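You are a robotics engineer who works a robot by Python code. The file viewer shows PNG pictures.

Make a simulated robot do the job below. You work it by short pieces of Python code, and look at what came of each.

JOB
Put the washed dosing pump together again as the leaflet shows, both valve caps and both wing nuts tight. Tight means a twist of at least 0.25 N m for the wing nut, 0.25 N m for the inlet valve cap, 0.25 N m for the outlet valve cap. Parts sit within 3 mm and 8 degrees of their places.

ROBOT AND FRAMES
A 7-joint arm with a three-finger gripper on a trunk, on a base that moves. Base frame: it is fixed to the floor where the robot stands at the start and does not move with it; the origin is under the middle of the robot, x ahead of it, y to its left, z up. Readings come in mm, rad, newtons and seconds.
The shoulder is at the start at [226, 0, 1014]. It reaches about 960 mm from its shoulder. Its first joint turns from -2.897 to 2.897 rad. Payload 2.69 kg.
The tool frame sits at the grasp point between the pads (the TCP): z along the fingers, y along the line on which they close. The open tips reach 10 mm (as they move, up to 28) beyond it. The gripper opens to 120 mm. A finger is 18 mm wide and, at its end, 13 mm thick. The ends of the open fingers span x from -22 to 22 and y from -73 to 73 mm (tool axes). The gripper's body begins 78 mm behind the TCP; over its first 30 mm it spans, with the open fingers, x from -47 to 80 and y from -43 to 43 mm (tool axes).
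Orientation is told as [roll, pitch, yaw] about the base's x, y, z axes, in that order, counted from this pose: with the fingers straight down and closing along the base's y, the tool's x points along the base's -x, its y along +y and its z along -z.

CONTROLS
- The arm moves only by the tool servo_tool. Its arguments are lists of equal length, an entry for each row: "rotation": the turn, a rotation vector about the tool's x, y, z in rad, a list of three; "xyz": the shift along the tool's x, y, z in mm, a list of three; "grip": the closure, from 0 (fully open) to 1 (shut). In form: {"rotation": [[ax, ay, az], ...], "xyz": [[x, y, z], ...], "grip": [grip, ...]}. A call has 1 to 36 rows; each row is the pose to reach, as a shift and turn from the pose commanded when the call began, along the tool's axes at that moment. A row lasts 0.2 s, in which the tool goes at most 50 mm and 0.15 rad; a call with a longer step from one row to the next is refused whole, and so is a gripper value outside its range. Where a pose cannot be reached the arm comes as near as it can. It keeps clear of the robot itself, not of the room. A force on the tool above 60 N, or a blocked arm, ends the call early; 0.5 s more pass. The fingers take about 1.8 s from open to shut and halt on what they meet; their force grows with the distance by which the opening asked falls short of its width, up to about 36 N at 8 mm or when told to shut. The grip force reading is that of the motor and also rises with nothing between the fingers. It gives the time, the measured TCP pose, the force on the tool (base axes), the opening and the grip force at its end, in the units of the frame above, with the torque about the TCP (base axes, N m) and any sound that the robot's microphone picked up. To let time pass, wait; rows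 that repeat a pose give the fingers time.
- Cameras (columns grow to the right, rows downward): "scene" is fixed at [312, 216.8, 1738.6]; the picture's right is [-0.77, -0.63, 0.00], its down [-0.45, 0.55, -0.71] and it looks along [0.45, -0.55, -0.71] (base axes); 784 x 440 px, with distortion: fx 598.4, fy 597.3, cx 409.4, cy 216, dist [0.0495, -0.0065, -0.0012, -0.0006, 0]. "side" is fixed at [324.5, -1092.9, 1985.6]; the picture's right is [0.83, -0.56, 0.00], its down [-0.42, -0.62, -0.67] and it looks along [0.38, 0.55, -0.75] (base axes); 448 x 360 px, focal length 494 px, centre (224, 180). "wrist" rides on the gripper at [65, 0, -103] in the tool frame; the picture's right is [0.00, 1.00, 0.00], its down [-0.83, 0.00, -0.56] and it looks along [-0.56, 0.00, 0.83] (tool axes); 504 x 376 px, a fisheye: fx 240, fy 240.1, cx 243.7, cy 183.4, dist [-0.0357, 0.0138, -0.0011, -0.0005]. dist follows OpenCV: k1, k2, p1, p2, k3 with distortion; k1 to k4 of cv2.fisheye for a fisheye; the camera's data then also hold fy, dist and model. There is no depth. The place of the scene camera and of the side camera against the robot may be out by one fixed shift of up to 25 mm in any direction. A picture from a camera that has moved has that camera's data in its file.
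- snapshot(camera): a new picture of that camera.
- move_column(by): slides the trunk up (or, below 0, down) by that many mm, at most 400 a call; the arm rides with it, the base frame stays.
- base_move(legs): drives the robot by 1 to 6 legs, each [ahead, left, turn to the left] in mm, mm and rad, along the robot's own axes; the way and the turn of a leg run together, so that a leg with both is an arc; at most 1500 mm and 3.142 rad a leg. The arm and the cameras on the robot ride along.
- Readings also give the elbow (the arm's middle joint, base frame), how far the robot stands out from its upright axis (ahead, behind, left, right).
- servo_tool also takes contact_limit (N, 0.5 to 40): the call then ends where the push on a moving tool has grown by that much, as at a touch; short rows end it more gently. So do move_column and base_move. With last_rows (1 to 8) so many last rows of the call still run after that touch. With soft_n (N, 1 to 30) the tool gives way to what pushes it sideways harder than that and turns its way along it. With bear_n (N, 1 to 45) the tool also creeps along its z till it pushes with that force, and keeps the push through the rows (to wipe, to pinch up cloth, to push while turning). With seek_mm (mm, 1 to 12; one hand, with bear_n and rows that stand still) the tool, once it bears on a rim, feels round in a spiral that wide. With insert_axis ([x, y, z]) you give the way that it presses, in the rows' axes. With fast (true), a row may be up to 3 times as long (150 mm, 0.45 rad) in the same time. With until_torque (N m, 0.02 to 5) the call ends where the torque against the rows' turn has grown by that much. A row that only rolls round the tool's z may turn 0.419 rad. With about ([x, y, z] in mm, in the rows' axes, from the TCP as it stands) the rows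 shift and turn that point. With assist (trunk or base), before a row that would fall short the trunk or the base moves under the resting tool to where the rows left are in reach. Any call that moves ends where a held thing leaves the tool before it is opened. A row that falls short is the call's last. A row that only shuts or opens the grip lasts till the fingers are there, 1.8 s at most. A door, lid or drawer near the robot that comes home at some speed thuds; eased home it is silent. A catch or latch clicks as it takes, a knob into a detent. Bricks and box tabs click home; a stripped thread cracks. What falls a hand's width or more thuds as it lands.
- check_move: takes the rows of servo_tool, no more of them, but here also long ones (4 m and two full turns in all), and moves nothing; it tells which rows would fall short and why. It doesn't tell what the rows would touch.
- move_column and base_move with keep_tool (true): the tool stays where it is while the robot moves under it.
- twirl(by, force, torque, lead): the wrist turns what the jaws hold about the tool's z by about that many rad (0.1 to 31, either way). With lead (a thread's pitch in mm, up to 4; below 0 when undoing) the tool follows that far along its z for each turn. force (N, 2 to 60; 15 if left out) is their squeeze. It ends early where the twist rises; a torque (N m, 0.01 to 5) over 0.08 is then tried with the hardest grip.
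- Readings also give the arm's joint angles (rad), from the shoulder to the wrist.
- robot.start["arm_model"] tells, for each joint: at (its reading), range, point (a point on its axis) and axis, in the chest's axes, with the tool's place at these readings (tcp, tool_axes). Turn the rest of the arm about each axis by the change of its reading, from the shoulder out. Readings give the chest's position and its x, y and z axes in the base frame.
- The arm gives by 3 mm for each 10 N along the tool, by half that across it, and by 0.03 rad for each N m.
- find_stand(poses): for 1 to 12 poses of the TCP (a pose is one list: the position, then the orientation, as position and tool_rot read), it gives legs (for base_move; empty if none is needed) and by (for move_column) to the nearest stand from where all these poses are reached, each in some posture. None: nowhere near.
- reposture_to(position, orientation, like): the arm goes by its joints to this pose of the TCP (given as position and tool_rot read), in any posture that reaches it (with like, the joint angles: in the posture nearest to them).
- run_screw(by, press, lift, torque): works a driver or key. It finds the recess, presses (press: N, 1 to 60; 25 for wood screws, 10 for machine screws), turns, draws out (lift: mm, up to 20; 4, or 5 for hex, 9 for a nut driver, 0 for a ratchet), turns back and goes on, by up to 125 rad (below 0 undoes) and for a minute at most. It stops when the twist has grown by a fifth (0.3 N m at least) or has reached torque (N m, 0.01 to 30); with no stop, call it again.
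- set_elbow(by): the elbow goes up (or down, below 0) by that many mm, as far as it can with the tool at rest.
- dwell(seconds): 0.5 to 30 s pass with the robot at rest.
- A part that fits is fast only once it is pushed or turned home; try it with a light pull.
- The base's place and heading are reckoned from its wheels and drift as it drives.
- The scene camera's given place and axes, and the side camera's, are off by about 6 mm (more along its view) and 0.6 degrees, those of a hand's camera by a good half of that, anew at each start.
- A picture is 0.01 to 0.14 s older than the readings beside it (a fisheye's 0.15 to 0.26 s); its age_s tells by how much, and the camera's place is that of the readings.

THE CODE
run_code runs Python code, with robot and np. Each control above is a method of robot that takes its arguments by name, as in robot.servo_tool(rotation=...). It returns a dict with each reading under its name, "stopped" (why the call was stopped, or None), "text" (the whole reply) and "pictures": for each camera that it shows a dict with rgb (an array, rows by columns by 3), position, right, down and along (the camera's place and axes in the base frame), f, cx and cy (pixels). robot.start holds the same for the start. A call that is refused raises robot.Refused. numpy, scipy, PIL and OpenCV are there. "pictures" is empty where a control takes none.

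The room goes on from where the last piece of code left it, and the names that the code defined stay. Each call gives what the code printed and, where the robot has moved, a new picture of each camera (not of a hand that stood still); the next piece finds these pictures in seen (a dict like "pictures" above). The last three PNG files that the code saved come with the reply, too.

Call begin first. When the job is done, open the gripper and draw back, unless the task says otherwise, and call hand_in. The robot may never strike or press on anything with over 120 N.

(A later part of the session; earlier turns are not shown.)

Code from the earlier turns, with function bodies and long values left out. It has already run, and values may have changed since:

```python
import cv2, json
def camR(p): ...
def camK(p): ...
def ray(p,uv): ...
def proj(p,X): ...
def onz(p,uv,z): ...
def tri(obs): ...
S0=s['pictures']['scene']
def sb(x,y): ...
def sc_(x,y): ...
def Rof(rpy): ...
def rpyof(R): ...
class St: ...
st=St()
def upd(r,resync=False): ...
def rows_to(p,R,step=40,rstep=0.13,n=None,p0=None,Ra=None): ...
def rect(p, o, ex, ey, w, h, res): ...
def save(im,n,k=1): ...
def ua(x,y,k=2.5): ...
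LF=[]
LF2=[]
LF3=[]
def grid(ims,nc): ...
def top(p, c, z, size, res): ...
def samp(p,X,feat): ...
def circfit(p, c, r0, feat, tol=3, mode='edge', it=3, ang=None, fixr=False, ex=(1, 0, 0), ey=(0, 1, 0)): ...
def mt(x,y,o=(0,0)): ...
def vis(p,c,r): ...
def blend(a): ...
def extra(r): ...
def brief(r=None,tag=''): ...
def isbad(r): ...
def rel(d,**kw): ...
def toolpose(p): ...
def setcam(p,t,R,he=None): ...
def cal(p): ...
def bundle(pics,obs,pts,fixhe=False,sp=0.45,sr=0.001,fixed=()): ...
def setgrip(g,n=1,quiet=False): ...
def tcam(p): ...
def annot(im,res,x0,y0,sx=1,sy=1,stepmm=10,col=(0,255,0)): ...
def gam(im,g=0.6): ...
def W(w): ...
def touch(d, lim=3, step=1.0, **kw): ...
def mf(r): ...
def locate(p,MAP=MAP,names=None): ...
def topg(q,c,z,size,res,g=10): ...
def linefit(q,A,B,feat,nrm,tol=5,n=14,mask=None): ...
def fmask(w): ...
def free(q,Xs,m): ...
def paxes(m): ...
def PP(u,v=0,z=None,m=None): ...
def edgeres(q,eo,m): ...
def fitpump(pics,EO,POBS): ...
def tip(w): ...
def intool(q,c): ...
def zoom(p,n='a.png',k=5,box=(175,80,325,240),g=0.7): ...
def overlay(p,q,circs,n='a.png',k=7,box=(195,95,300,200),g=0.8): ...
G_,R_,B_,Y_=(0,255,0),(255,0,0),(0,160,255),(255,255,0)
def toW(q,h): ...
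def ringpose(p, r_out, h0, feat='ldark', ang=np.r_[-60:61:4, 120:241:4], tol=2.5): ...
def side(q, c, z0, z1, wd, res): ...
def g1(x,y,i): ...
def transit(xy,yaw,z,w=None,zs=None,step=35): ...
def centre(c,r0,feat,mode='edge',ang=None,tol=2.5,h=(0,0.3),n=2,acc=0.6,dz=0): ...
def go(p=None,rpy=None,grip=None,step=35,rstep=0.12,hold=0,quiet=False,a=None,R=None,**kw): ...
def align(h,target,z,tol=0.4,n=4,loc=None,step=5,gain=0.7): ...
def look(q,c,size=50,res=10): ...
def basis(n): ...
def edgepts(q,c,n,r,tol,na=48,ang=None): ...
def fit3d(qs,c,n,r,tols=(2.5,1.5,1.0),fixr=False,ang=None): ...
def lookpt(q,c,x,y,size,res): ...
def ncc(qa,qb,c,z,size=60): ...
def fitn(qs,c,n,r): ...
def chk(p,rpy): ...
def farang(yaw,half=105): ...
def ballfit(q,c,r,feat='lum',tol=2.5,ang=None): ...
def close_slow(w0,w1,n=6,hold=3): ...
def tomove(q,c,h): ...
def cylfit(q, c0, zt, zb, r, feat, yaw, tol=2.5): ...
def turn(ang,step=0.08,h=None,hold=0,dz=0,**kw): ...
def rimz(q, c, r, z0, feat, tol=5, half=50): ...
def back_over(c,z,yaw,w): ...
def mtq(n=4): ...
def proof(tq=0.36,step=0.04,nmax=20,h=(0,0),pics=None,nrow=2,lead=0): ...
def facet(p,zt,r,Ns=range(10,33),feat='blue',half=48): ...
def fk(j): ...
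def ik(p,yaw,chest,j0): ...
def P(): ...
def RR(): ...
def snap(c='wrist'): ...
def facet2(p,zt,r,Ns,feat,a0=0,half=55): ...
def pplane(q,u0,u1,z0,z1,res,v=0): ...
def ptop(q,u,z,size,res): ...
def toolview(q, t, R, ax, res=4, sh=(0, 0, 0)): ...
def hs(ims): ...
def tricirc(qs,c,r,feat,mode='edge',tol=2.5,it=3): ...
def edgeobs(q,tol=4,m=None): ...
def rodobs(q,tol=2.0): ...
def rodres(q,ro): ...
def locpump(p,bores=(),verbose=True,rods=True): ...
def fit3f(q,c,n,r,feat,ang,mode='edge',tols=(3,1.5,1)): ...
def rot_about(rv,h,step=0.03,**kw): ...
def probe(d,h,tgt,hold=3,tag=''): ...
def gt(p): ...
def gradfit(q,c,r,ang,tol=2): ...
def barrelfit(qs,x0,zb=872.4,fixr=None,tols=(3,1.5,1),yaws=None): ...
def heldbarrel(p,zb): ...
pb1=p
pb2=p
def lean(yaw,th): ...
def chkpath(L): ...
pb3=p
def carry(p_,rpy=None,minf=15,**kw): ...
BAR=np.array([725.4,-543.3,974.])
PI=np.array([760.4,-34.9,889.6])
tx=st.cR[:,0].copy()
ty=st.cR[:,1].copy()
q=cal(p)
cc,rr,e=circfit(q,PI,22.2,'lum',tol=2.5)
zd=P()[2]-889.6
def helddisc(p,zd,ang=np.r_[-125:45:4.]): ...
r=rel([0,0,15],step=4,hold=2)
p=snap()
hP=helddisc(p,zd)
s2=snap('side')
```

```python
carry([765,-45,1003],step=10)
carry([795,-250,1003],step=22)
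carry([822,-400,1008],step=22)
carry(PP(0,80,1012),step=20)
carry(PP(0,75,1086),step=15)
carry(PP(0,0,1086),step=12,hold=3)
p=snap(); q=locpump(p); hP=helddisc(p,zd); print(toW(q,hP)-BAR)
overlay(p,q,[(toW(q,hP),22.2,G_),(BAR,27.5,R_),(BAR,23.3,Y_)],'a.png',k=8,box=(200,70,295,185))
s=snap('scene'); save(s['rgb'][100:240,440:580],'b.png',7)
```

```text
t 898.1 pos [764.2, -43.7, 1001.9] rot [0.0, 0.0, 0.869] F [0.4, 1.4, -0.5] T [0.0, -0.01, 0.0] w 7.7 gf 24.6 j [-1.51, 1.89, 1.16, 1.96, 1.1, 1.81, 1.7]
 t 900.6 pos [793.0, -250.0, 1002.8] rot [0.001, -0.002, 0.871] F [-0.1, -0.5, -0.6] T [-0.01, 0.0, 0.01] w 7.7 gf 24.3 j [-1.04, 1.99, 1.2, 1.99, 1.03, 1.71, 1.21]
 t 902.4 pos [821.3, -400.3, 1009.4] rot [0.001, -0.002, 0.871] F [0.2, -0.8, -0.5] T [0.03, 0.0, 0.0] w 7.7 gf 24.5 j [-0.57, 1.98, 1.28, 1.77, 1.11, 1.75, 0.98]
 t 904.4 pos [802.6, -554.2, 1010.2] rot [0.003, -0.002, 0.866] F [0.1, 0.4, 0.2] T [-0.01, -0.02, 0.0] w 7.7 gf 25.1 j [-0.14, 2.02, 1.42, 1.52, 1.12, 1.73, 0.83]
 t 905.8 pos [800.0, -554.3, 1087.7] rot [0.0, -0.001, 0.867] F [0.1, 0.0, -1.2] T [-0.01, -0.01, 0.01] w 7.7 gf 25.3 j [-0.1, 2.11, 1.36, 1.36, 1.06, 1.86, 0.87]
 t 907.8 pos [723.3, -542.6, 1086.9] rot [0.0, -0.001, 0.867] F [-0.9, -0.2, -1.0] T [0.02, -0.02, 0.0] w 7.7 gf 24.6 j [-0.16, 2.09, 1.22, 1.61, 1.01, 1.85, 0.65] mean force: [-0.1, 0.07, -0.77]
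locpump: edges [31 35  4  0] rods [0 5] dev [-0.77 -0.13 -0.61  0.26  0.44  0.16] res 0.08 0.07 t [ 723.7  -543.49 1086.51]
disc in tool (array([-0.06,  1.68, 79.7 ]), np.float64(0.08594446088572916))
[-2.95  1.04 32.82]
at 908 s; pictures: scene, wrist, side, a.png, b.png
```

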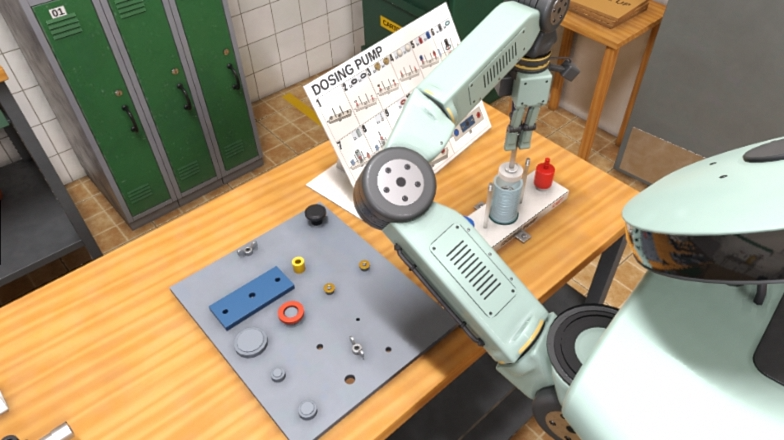

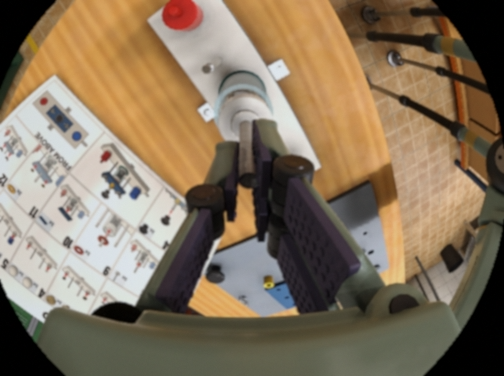

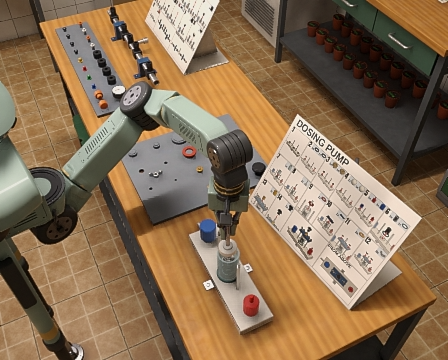

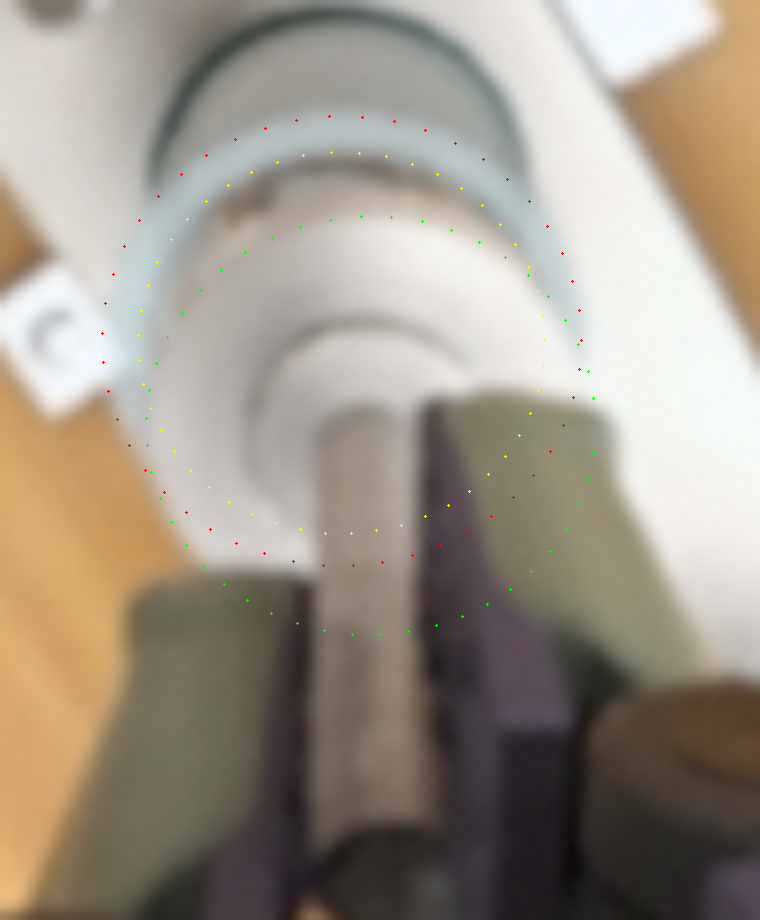

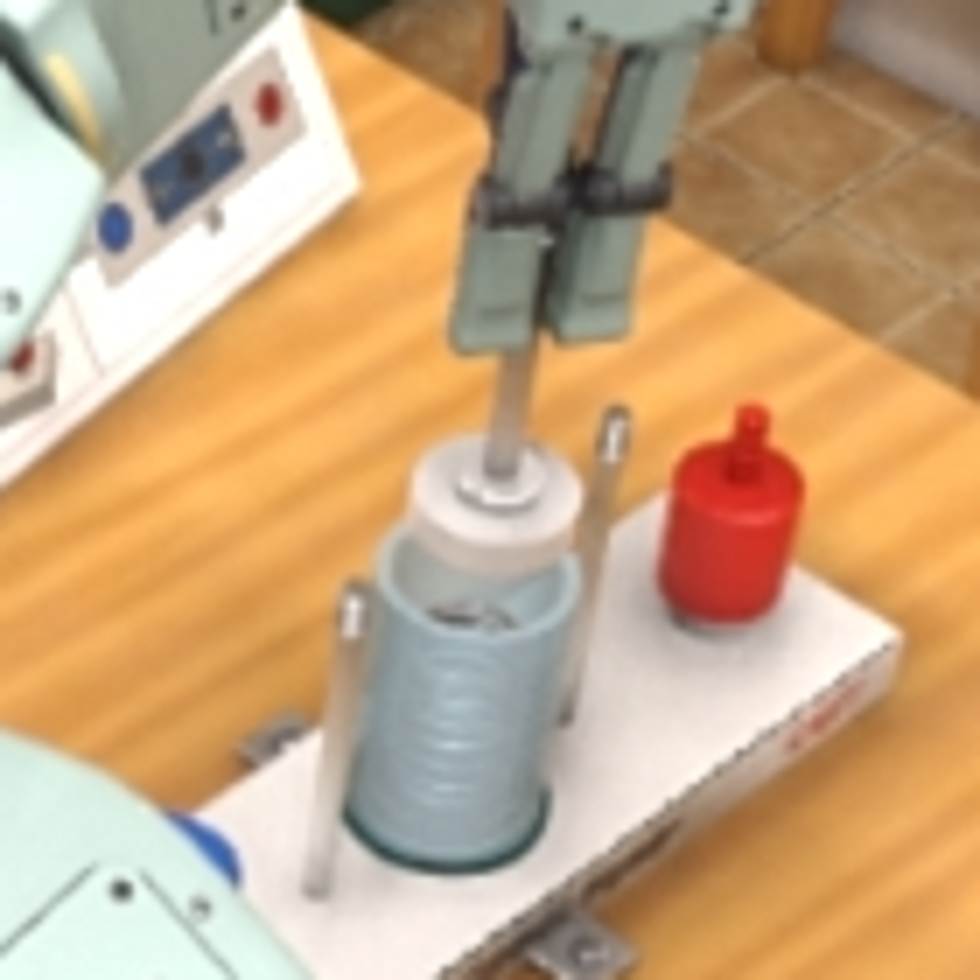

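```python
hP=np.array([0.1,1.5,zd]); hPb=hP+[0,0,11.3]
p,q=align(hPb,BAR,1069,tol=0.35,n=4)
rim=gradfit(q,BAR,27.5,np.degrees(0.87)+180+np.r_[-75:76:4.],tol=2); print('rim',rim,rim[0]-BAR)
h=helddisc(p,zd); print('disc - rim',toW(q,h)-rim[0])
overlay(p,q,[(toW(q,hP),22.2,G_),(toW(q,hPb),22.2,B_),(BAR,27.5,R_),(BAR,23.3,Y_)],'a.png',k=8,box=(200,70,295,185))
s=snap('scene'); save(s['rgb'][100:240,440:580],'b.png',7)
```

```text
align err [  2.94  -0.83 -17.54] t [ 723.69 -543.46 1086.54] tilt [ 1. -1.]
  align err [-1.2  -0.    0.65] t [ 727.85 -544.33 1068.35] tilt [ 1. -1.]
  align err [0.34 0.15 0.93] t [ 726.24 -544.48 1068.07] tilt [ 1. -1.]
  align err [-0.47 -0.5   0.84] t [ 727.08 -543.86 1068.16] tilt [ 1. -1.]
  align err [-0.49  0.9   0.63] t [ 727.16 -545.16 1068.37] tilt [ 1. -0.]
rim (array([ 724.81, -543.24,  974.  ]), np.float64(0.13551471372831791)) [-0.59  0.06  0.  ]
disc in tool (array([ 0.19,  1.18, 79.7 ]), np.float64(0.33793848275823635))
disc - rim [ 1.27 -1.24 14.67]
at 911 s; pictures: scene, wrist, side, a.png, b.png
```

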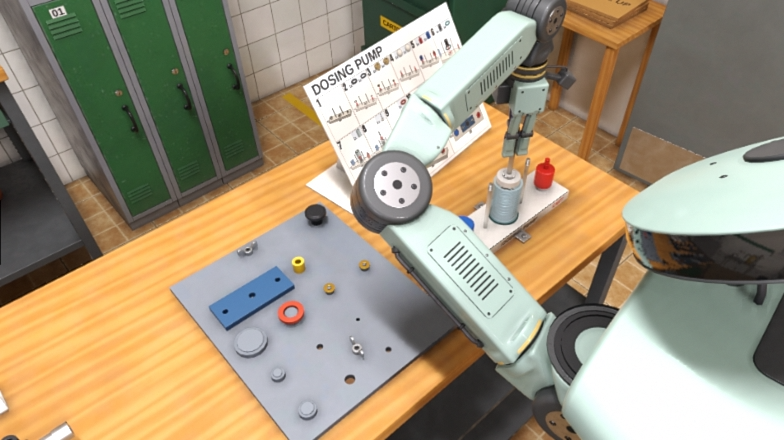

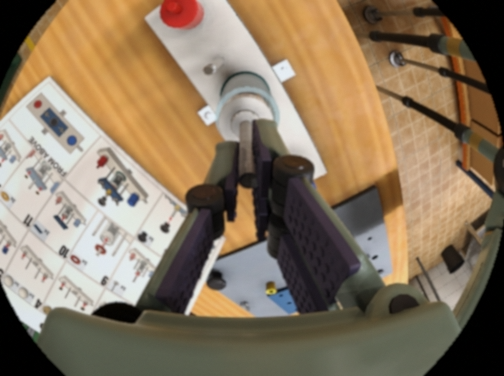

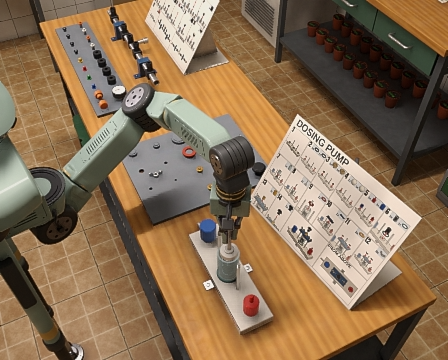

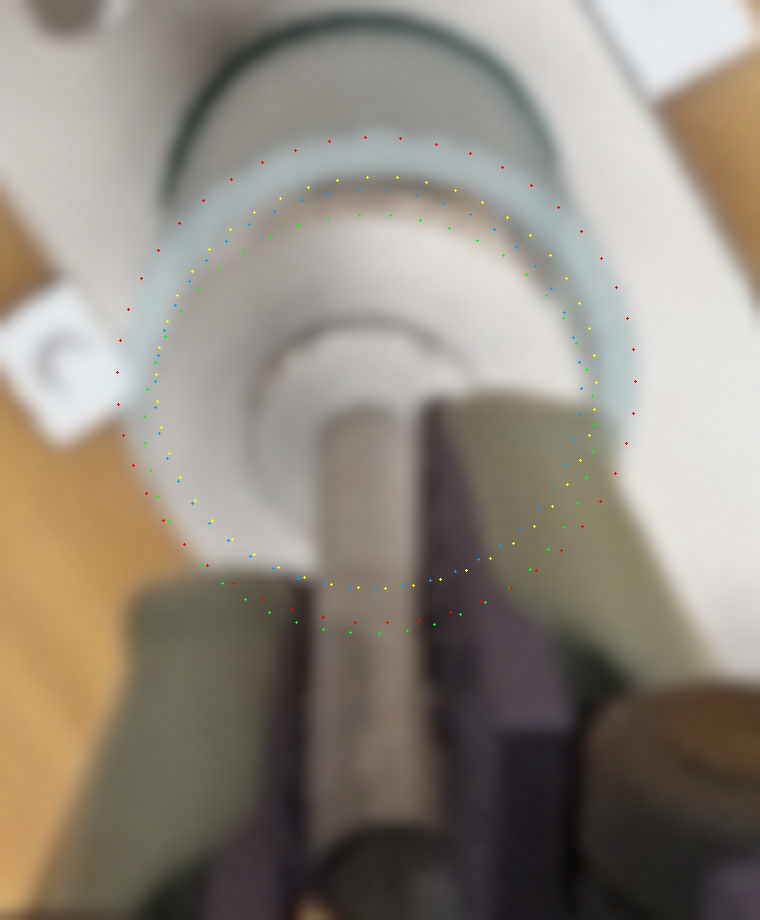

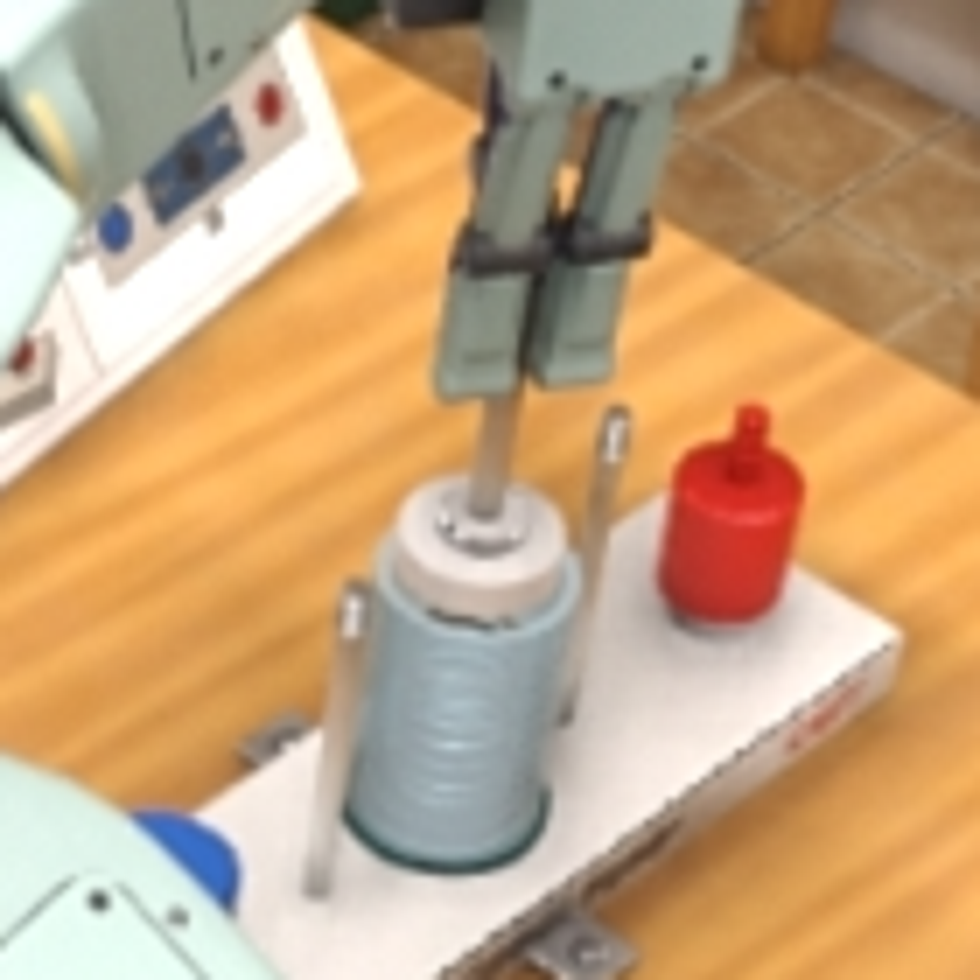

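```python
r=rel([-0.6,0.6,0],hold=2,a=0,quiet=True)
p=snap(); q=locpump(p); print(toW(q,hPb)-BAR)
r=touch([0,0,-12],lim=2,step=1.2,hold=2)
p=snap(); q=locpump(p); print(toW(q,hPb)-BAR)
if not isbad(r):
    r=touch([0,0,-24],lim=1.5,step=1.2,hold=2)
    p=snap(); q=locpump(p); print(toW(q,hPb)-BAR, toW(q,hPb)[2])
helddisc(p,zd)
overlay(p,q,[(toW(q,hP),22.2,G_),(BAR,27.5,R_),(BAR,23.3,Y_)],'a.png',k=8,box=(195,80,300,200))
s=snap('scene'); save(s['rgb'][100:240,440:580],'b.png',7)
```

```text
locpump: edges [31 35  3  0] rods [0 6] dev [-1.02 -0.52 -0.18  0.25  0.41  0.43] res 0.07 0.12 t [ 726.64 -544.37 1068.37]
[-0.04 -0.09  3.37]
 t 914.7 pos [726.5, -542.6, 1056.3] rot [0.0, -0.001, 0.867] F [-0.4, -0.8, -1.0] T [0.01, 0.03, -0.02] w 7.7 gf 24.8 j [-0.18, 2.05, 1.25, 1.67, 1.04, 1.81, 0.64] mean force: [0.1, 0.2, -1.21]
locpump: edges [31 33  3  0] rods [ 0 10] dev [-0.67 -0.54  0.14 -0.16  0.3  -0.02] res 0.07 0.1 t [ 726.4  -543.54 1056.17]
[-0.23  0.75 -8.83]
 t 918.0 pos [725.6, -542.1, 1041.7] rot [0.0, -0.001, 0.867] F [0.3, 0.6, 0.4] T [-0.03, 0.0, 0.01] w 7.7 gf 24.7 j [-0.19, 2.04, 1.26, 1.7, 1.05, 1.78, 0.63] stopped in row 14: the force on the tool changed by as much as was asked; the commanded pose now lies on the row's line, as far along as the tool got
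locpump: edges [31 31  2  0] rods [0 5] dev [-1.03 -0.43 -0.24  0.01  0.37 -0.02] res 0.08 0.11 t [ 726.36 -542.81 1042.23]
[ -0.27   1.44 -22.77] 951.2270243085459
disc in tool (array([-0.58,  0.41, 79.7 ]), np.float64(0.2214363103343473))
at 918 s; pictures: scene, wrist, side, a.png, b.png
```

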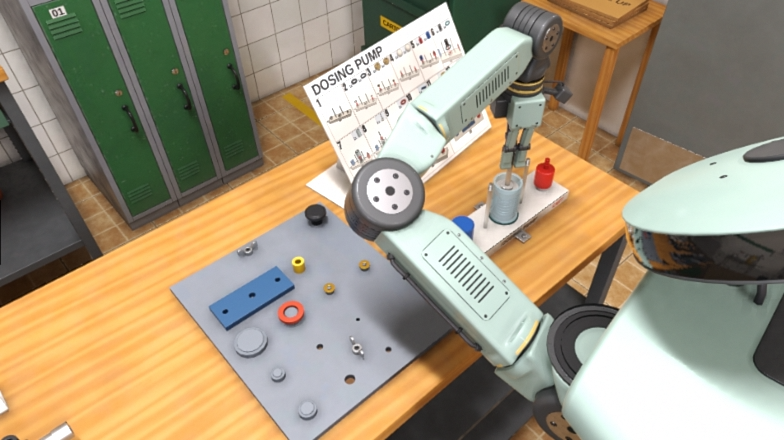

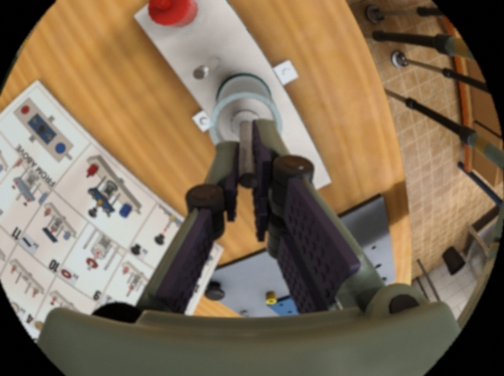

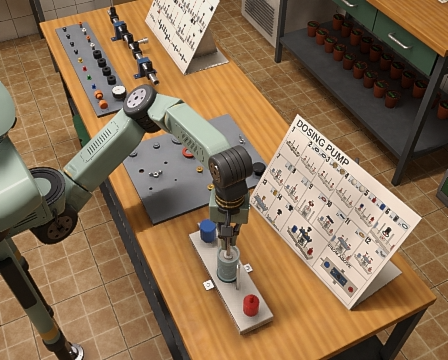

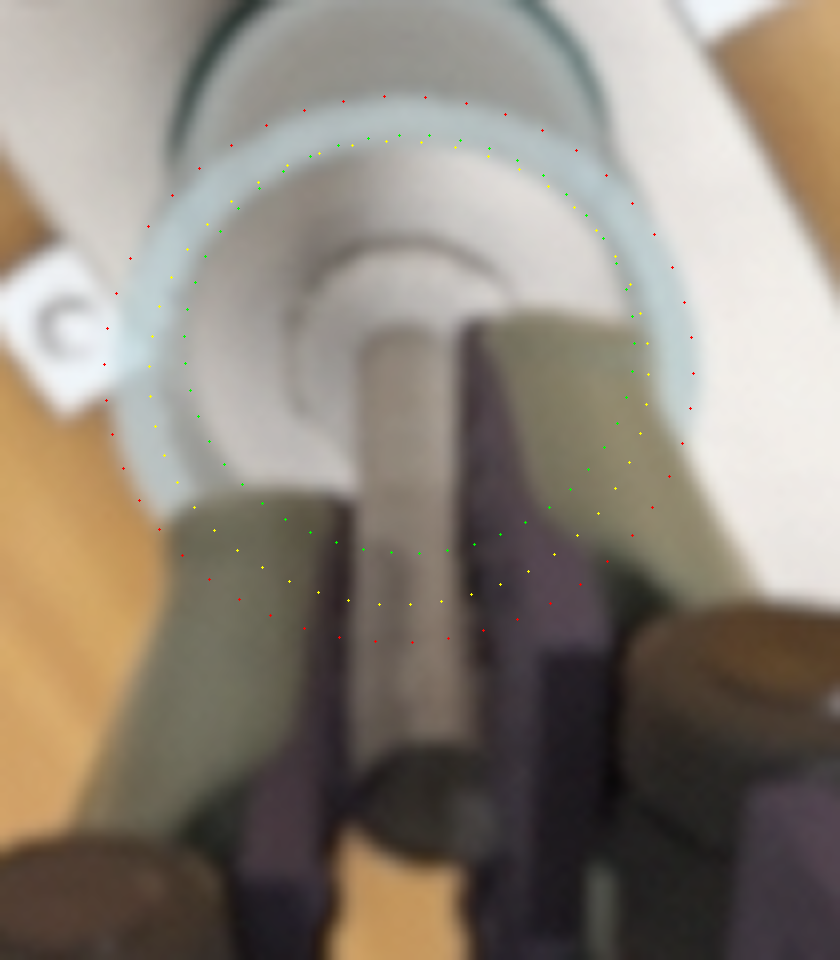

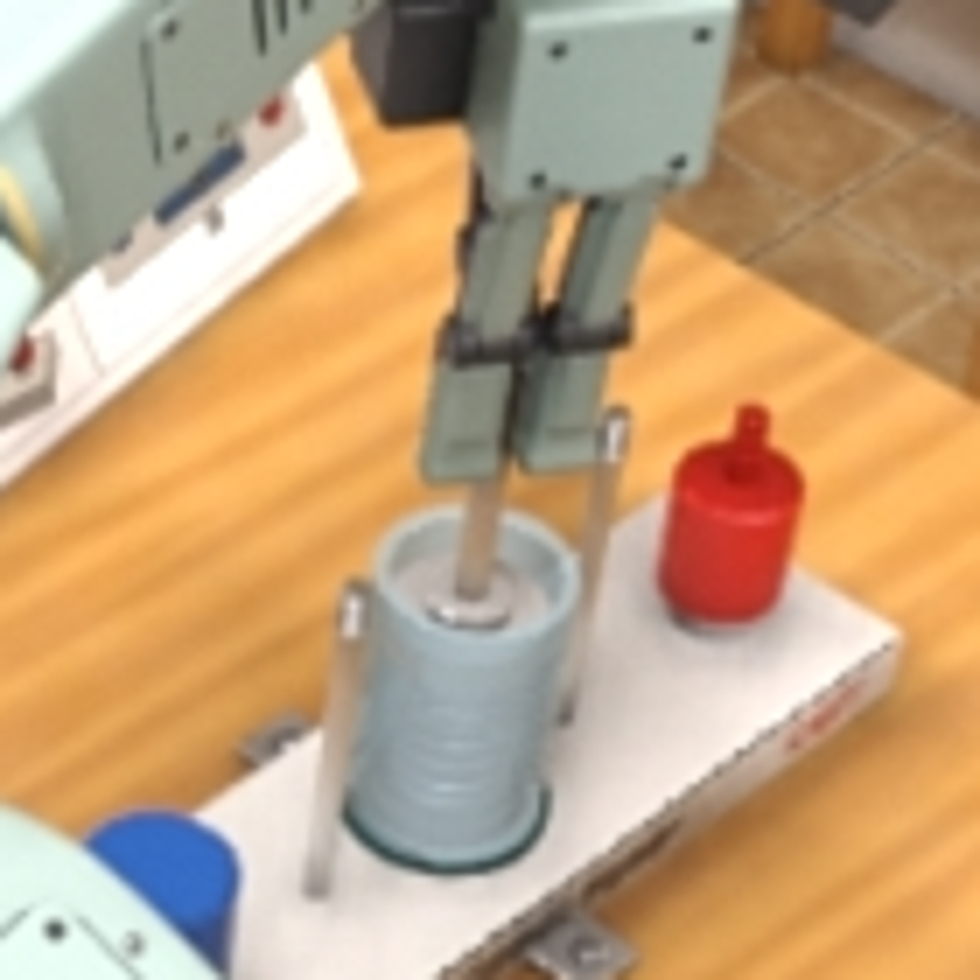

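```python
r=rel([0,0,2],hold=1,a=0,quiet=True)
tg=np.array([725.4,-543.4,951])
p,q=align(hPb,tg,1044.5,tol=0.35,n=4)
r=touch([0,0,-11],lim=1.5,step=0.8,hold=2)
p=snap(); q=locpump(p); print(toW(q,hPb)-BAR, toW(q,hPb)[2])
r=upd(robot.dwell(seconds=1)); print(mf(r))
```

```text
align err [ 0.23 -1.54  1.72] t [ 726.43 -542.76 1042.78] tilt [0. 0.]
  align err [ 0.2  -0.1  -1.47] t [ 726.42 -544.3  1045.97] tilt [ 1. -1.]
  align err [-0.24  0.44 -0.17] t [ 726.92 -544.87 1044.67] tilt [ 2. -1.]
  align err [0.11 0.37 0.23] t [ 726.46 -544.76 1044.27] tilt [ 0. -1.]
  align err [0.13 0.3  0.33] t [ 726.44 -544.7  1044.17] tilt [ 0. -1.]
 t 922.9 pos [726.2, -544.2, 1042.6] rot [0.0, -0.001, 0.867] F [0.5, -0.1, -0.3] T [0.03, 0.03, 0.0] w 7.7 gf 24.3 j [-0.18, 2.04, 1.26, 1.7, 1.06, 1.78, 0.63] stopped in row 5: the force on the tool changed by as much as was asked; the commanded pose now lies on the row's line, as far along as the tool got
locpump: edges [31 32  2  0] rods [ 0 10] dev [-0.71  0.06 -0.48  0.36  0.32  0.39] res 0.09 0.06 t [ 726.5  -544.77 1042.49]
[ -0.11  -0.47 -22.51] 951.4949278441677
[-0.07 -0.13 -0.23]
at 924 s; pictures: scene, wrist, side
```

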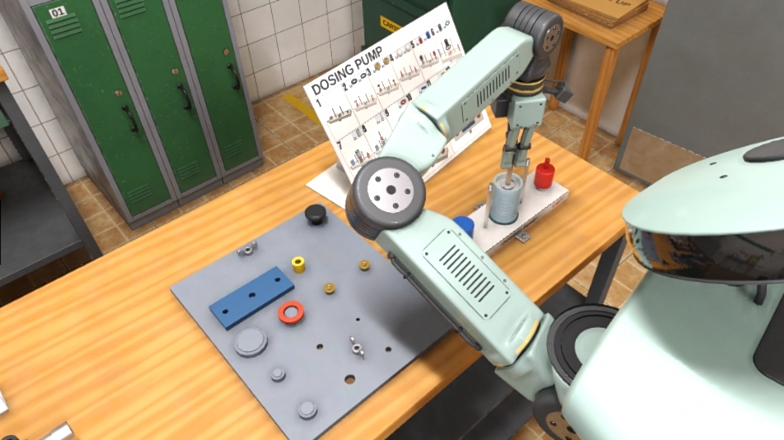

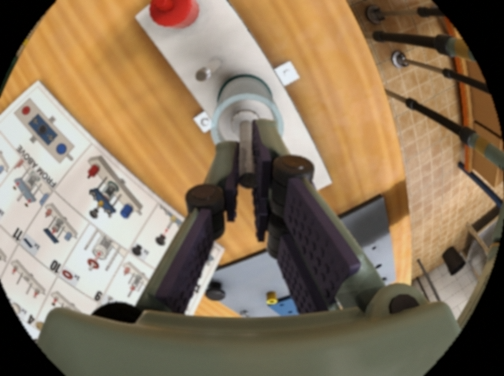

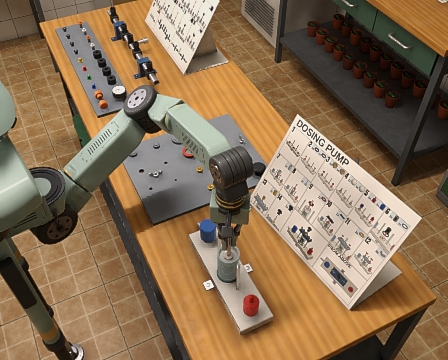

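```python
for L in (LF,LF2,LF3): print([np.round(x['position']).tolist() for x in L])
ims=[cv2.resize(x['rgb'],None,fx=1,fy=1) for x in LF+LF2+LF3]
save(np.vstack([np.hstack(ims[i*3:i*3+3]) for i in range(3)]),'a.png')
qb3=cal(pb3); save(side(qb3,PI,855,985,90,7),'b.png')
save(np.hstack([look(cal(x) if 'tcp' in x else x,[760.4,-34.9,885],70,5) for x in (pb3,pb1,pb2)]+[look(S0,[760.4,-34.9,885],90,350/90)]),'c.png')
```

```text
[[860.0, -484.0, 1173.0], [856.0, -589.0, 1170.0], [856.0, -697.0, 1172.0]]
[[829.0, -715.0, 1109.0], [828.0, -589.0, 1112.0], [831.0, -472.0, 1114.0]]
[[806.0, -465.0, 1067.0], [801.0, -590.0, 1066.0], [803.0, -711.0, 1071.0]]
at 924 s; pictures: a.png, b.png, c.png
```

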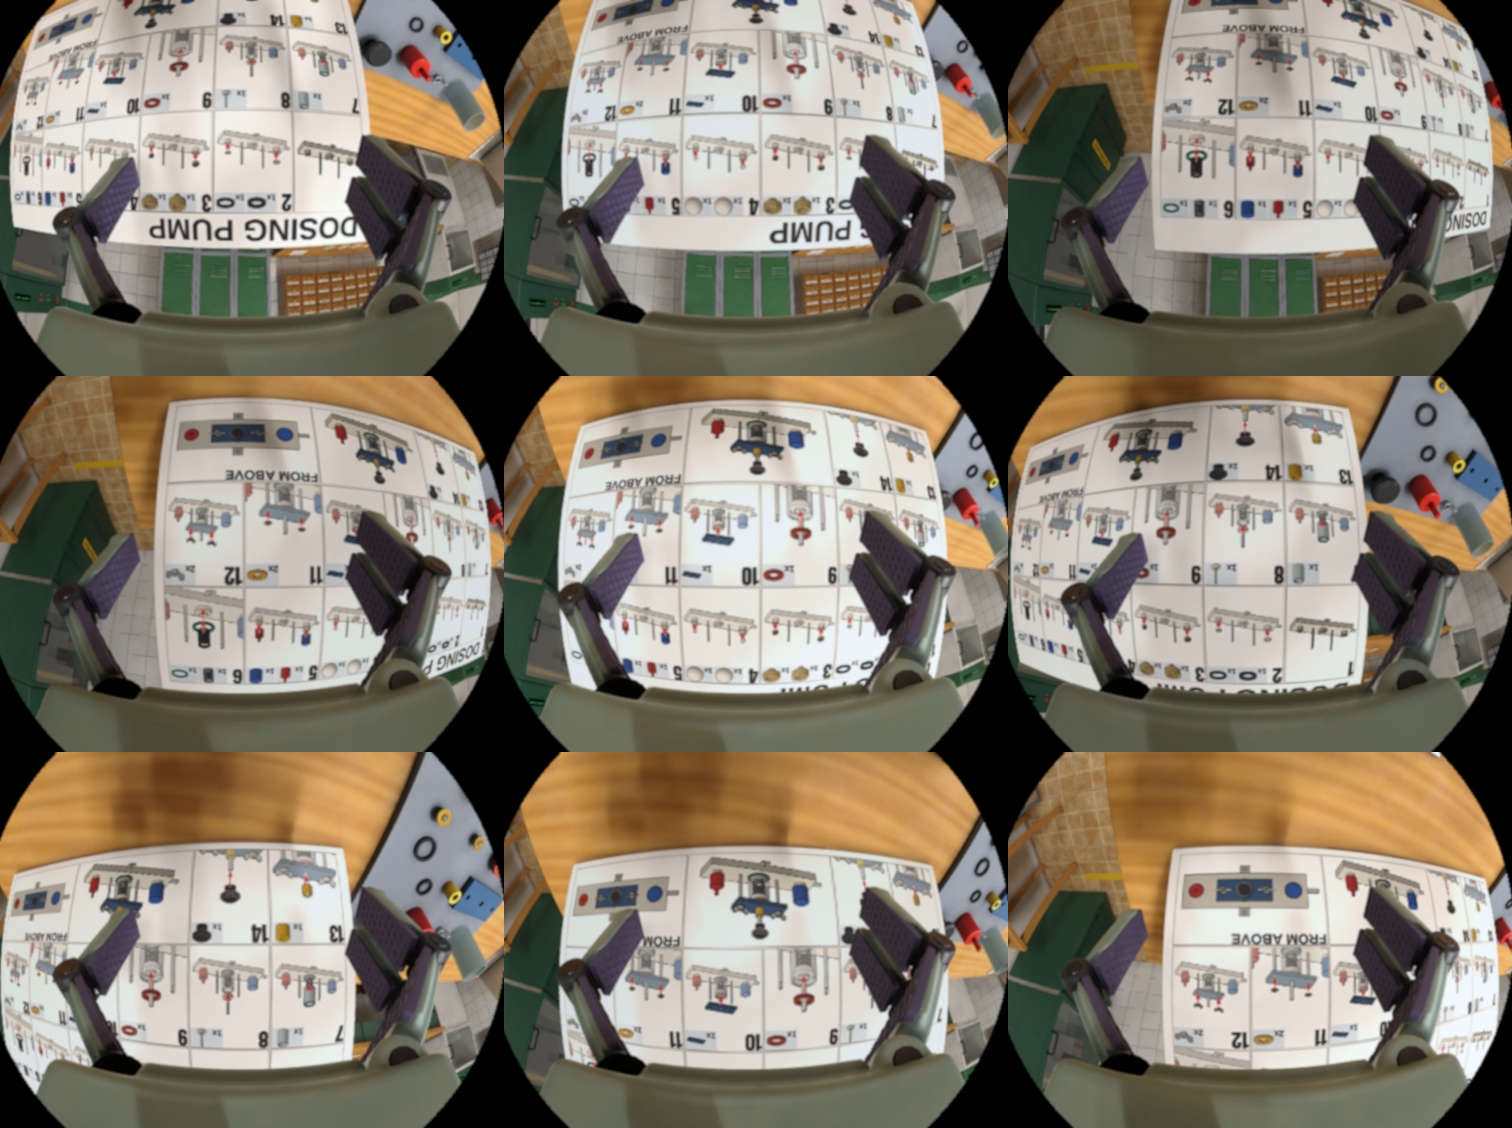

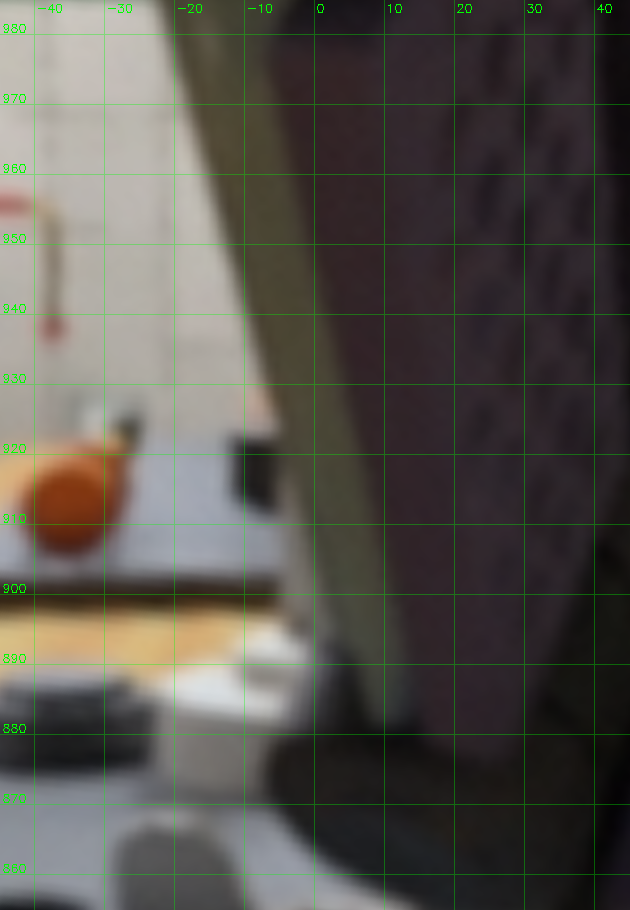

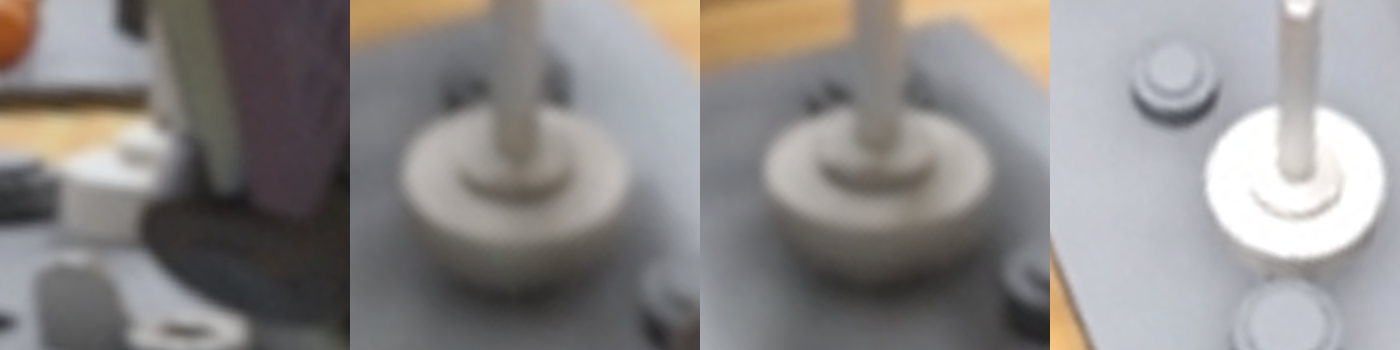

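```python
def crop180(x,box,k): 
    im=x['rgb'][box[1]:box[3],box[0]:box[2]][::-1,::-1]; return cv2.resize(np.ascontiguousarray(im),None,fx=k,fy=k,interpolation=cv2.INTER_LANCZOS4)
save(crop180(LF3[0],(110,190,275,305),8),'a.png')
save(crop180(LF3[1],(185,95,345,280),6),'b.png')
save(crop180(LF[0],(140,25,300,115),8),'c.png')
```

```text
at 924 s; pictures: a.png, b.png, c.png
```

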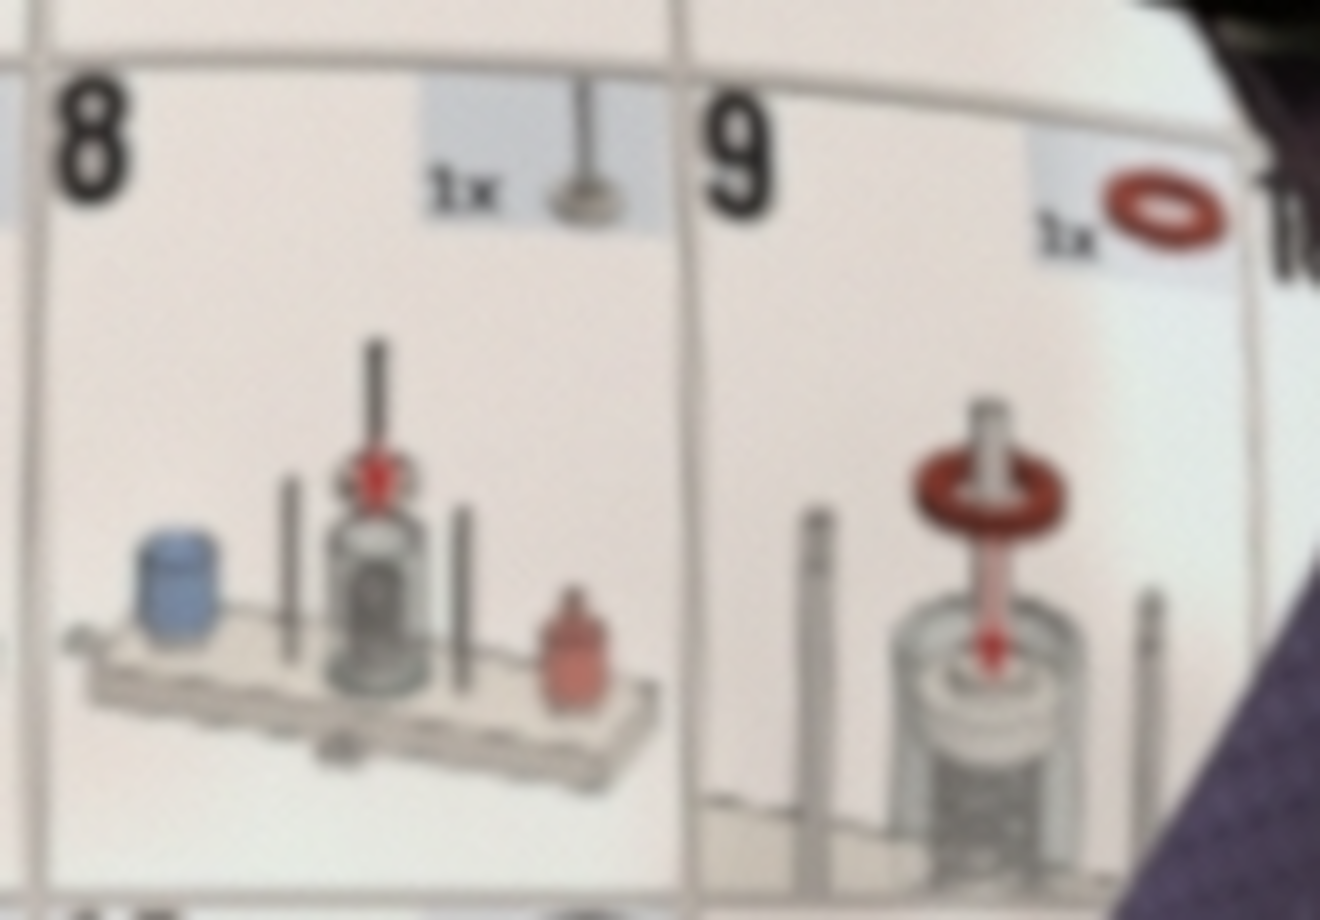

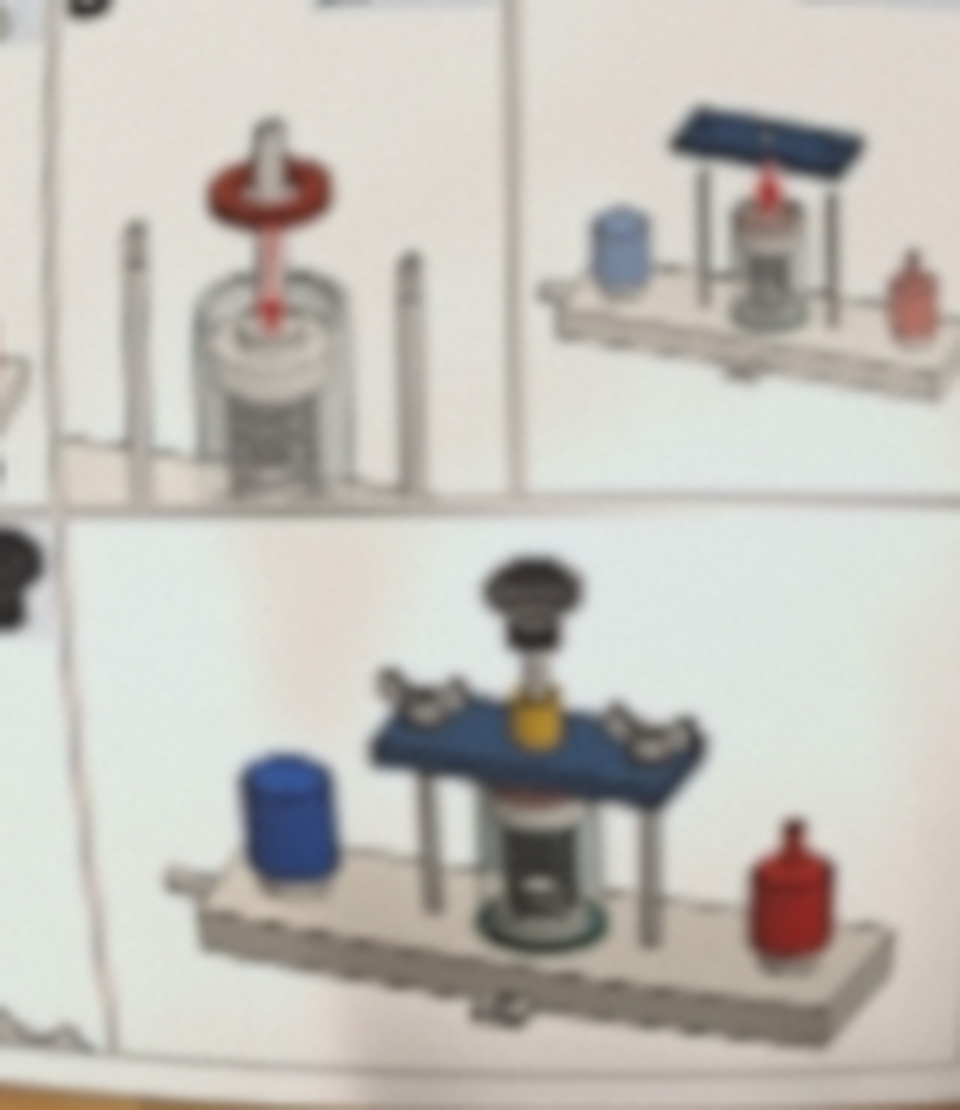

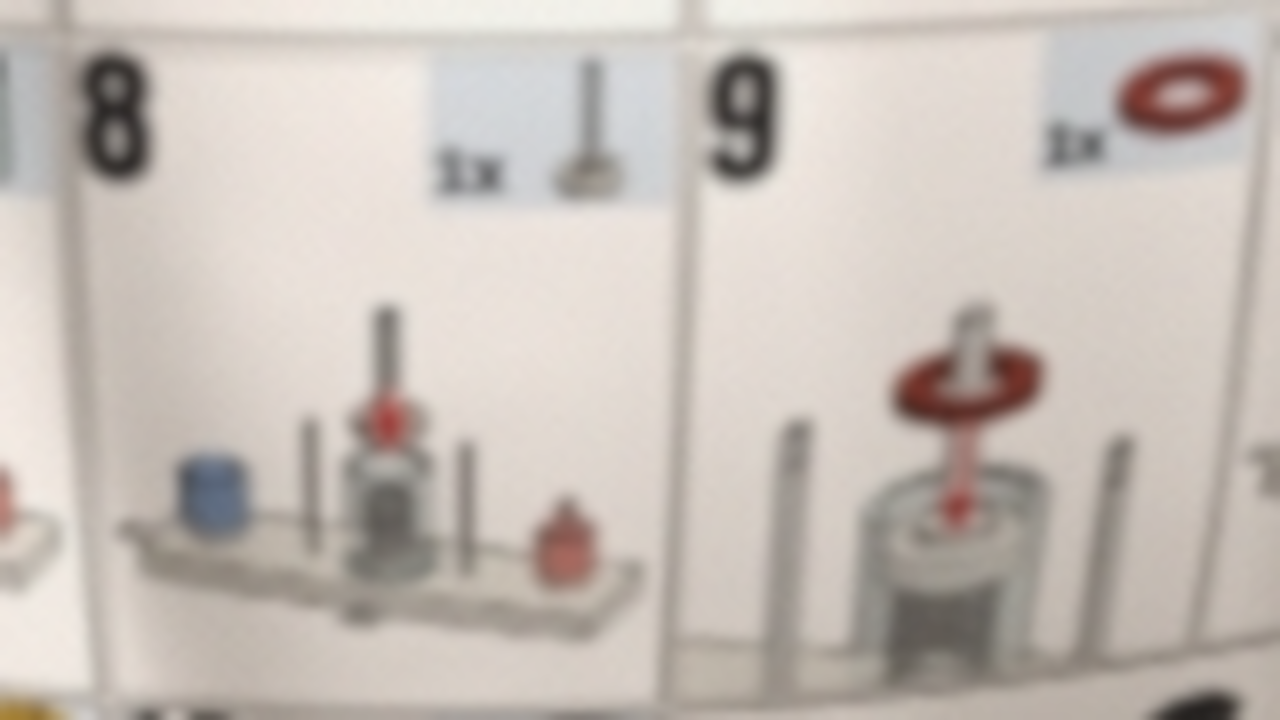

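```python
z0=P()[2]
for i in range(4):
    r=rel([0,0,-0.8],hold=3,a=0,quiet=True); print(P().round(1),mf(r).round(1),r['wrist_torque'],extra(r))
    if mf(r)[2]>6: break
p=snap(); q=locpump(p); print(toW(q,hPb)-BAR)
```

```text
[ 727.  -544.8 1042.6] [-0.2  0.2 -0.3] [0.02, 0.0, -0.02] ['mean force: [-0.17, 0.21, -0.29]']
[ 726.9 -544.8 1042.6] [0.5 0.  2.5] [-0.01, -0.02, 0.0] ['mean force: [0.47, 0.01, 2.49]']
[ 726.9 -544.8 1042.5] [ 0.6 -0.   2.6] [-0.01, 0.0, -0.02] ['mean force: [0.6, -0.03, 2.58]']
[ 726.9 -544.8 1042.5] [0.6 0.1 5. ] [0.0, 0.01, -0.02] ['mean force: [0.57, 0.13, 4.96]']
locpump: edges [31 32  2  0] rods [0 8] dev [-0.63  0.01 -0.47  0.33  0.31  0.61] res 0.09 0.1 t [ 726.45 -544.75 1042.41]
[ -0.13  -0.48 -22.59]
at 927 s; pictures: scene, wrist, side
```

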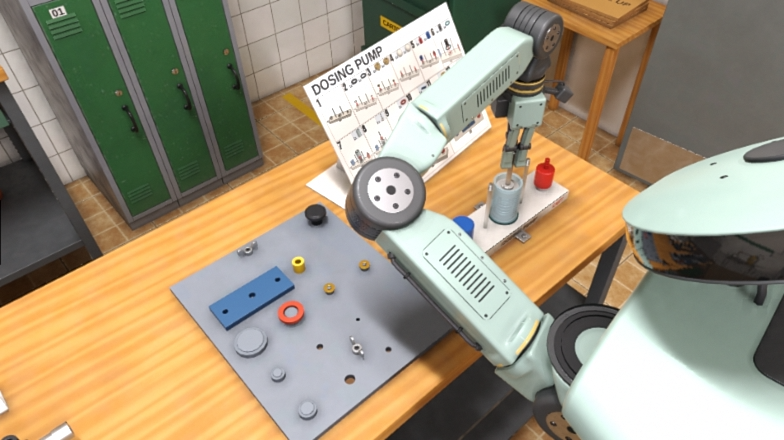

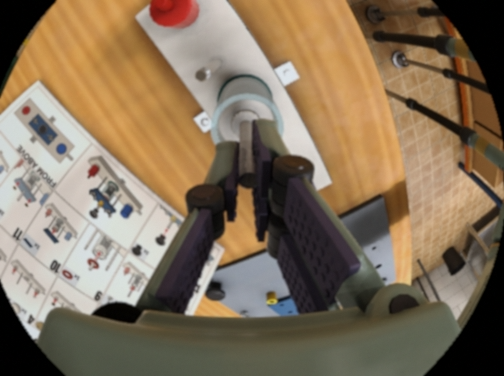

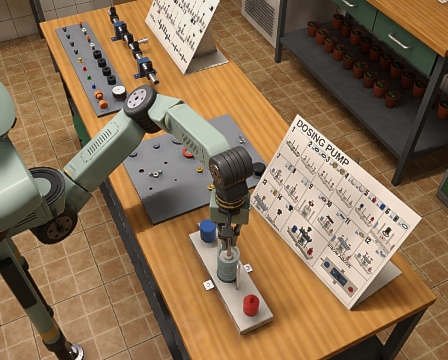

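```python
r=rel([0,0,1.6],hold=2,a=0)
setgrip(W(14),n=2); setgrip(W(30))
blend(1)
r=rel([0,0,45],step=8,hold=2)
p=snap(); q=locpump(p); pv1=p; qv1=q
zoom(p,'a.png',8,(195,65,300,175),0.9)
r=go(np.r_[BAR[:2],1085]+st.cR[:,0]*45,step=10,hold=3)
p=snap(); q=locpump(p); pv2=p; qv2=q
zoom(p,'b.png',8,(195,105,300,235),0.9)
s=snap('scene'); save(s['rgb'][100:240,440:580],'c.png',7)
```

```text
t 928.1 pos [726.1, -544.2, 1042.6] rot [0.0, -0.001, 0.867] F [1.0, 0.7, 2.9] T [-0.01, 0.0, 0.0] w 7.7 gf 24.0 j [-0.18, 2.04, 1.26, 1.7, 1.06, 1.78, 0.63] mean force: [0.27, -0.14, 2.64]
 t 928.9 pos [726.0, -543.5, 1041.8] rot [0.0, -0.001, 0.867] F [-0.3, -0.3, -0.2] T [0.0, -0.01, -0.02] w 13.6 gf 0.1 j [-0.18, 2.04, 1.26, 1.7, 1.06, 1.78, 0.63] mean force: [0.09, -0.06, 0.83]
 t 929.7 pos [726.0, -543.6, 1041.9] rot [0.0, -0.001, 0.867] F [0.4, -0.1, 0.6] T [0.03, 0.0, -0.01] w 29.8 gf 0.1 j [-0.18, 2.04, 1.26, 1.7, 1.06, 1.78, 0.63] mean force: [-0.53, -0.32, -0.06]
 t 931.4 pos [725.7, -544.3, 1086.1] rot [0.0, -0.001, 0.867] F [0.3, 0.0, 0.4] T [0.01, 0.0, 0.01] w 29.8 gf 0.0 j [-0.16, 2.09, 1.22, 1.6, 1.02, 1.86, 0.66] mean force: [0.35, -0.55, 0.11]
locpump: edges [45 27  5  0] rods [ 0 14] dev [ 0.25 -0.83 -0.58  0.06 -0.15  0.62] res 0.08 0.1 t [ 726.13 -545.43 1085.79]
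 t 933.1 pos [695.5, -575.5, 1083.8] rot [0.0, -0.001, 0.867] F [-0.4, -0.5, -0.2] T [-0.02, -0.04, 0.0] w 29.8 gf 0.0 j [-0.04, 2.06, 1.21, 1.6, 1.04, 1.88, 0.55] mean force: [0.01, -0.11, -0.14]
locpump: edges [40  0 20  0] rods [ 0 21] dev [-0.15 -1.76 -1.46  0.23  0.61  0.51] res 0.07 0.14 t [ 696.68 -577.89 1082.21]
at 933 s; pictures: scene, wrist, side, a.png, b.png, c.png
```

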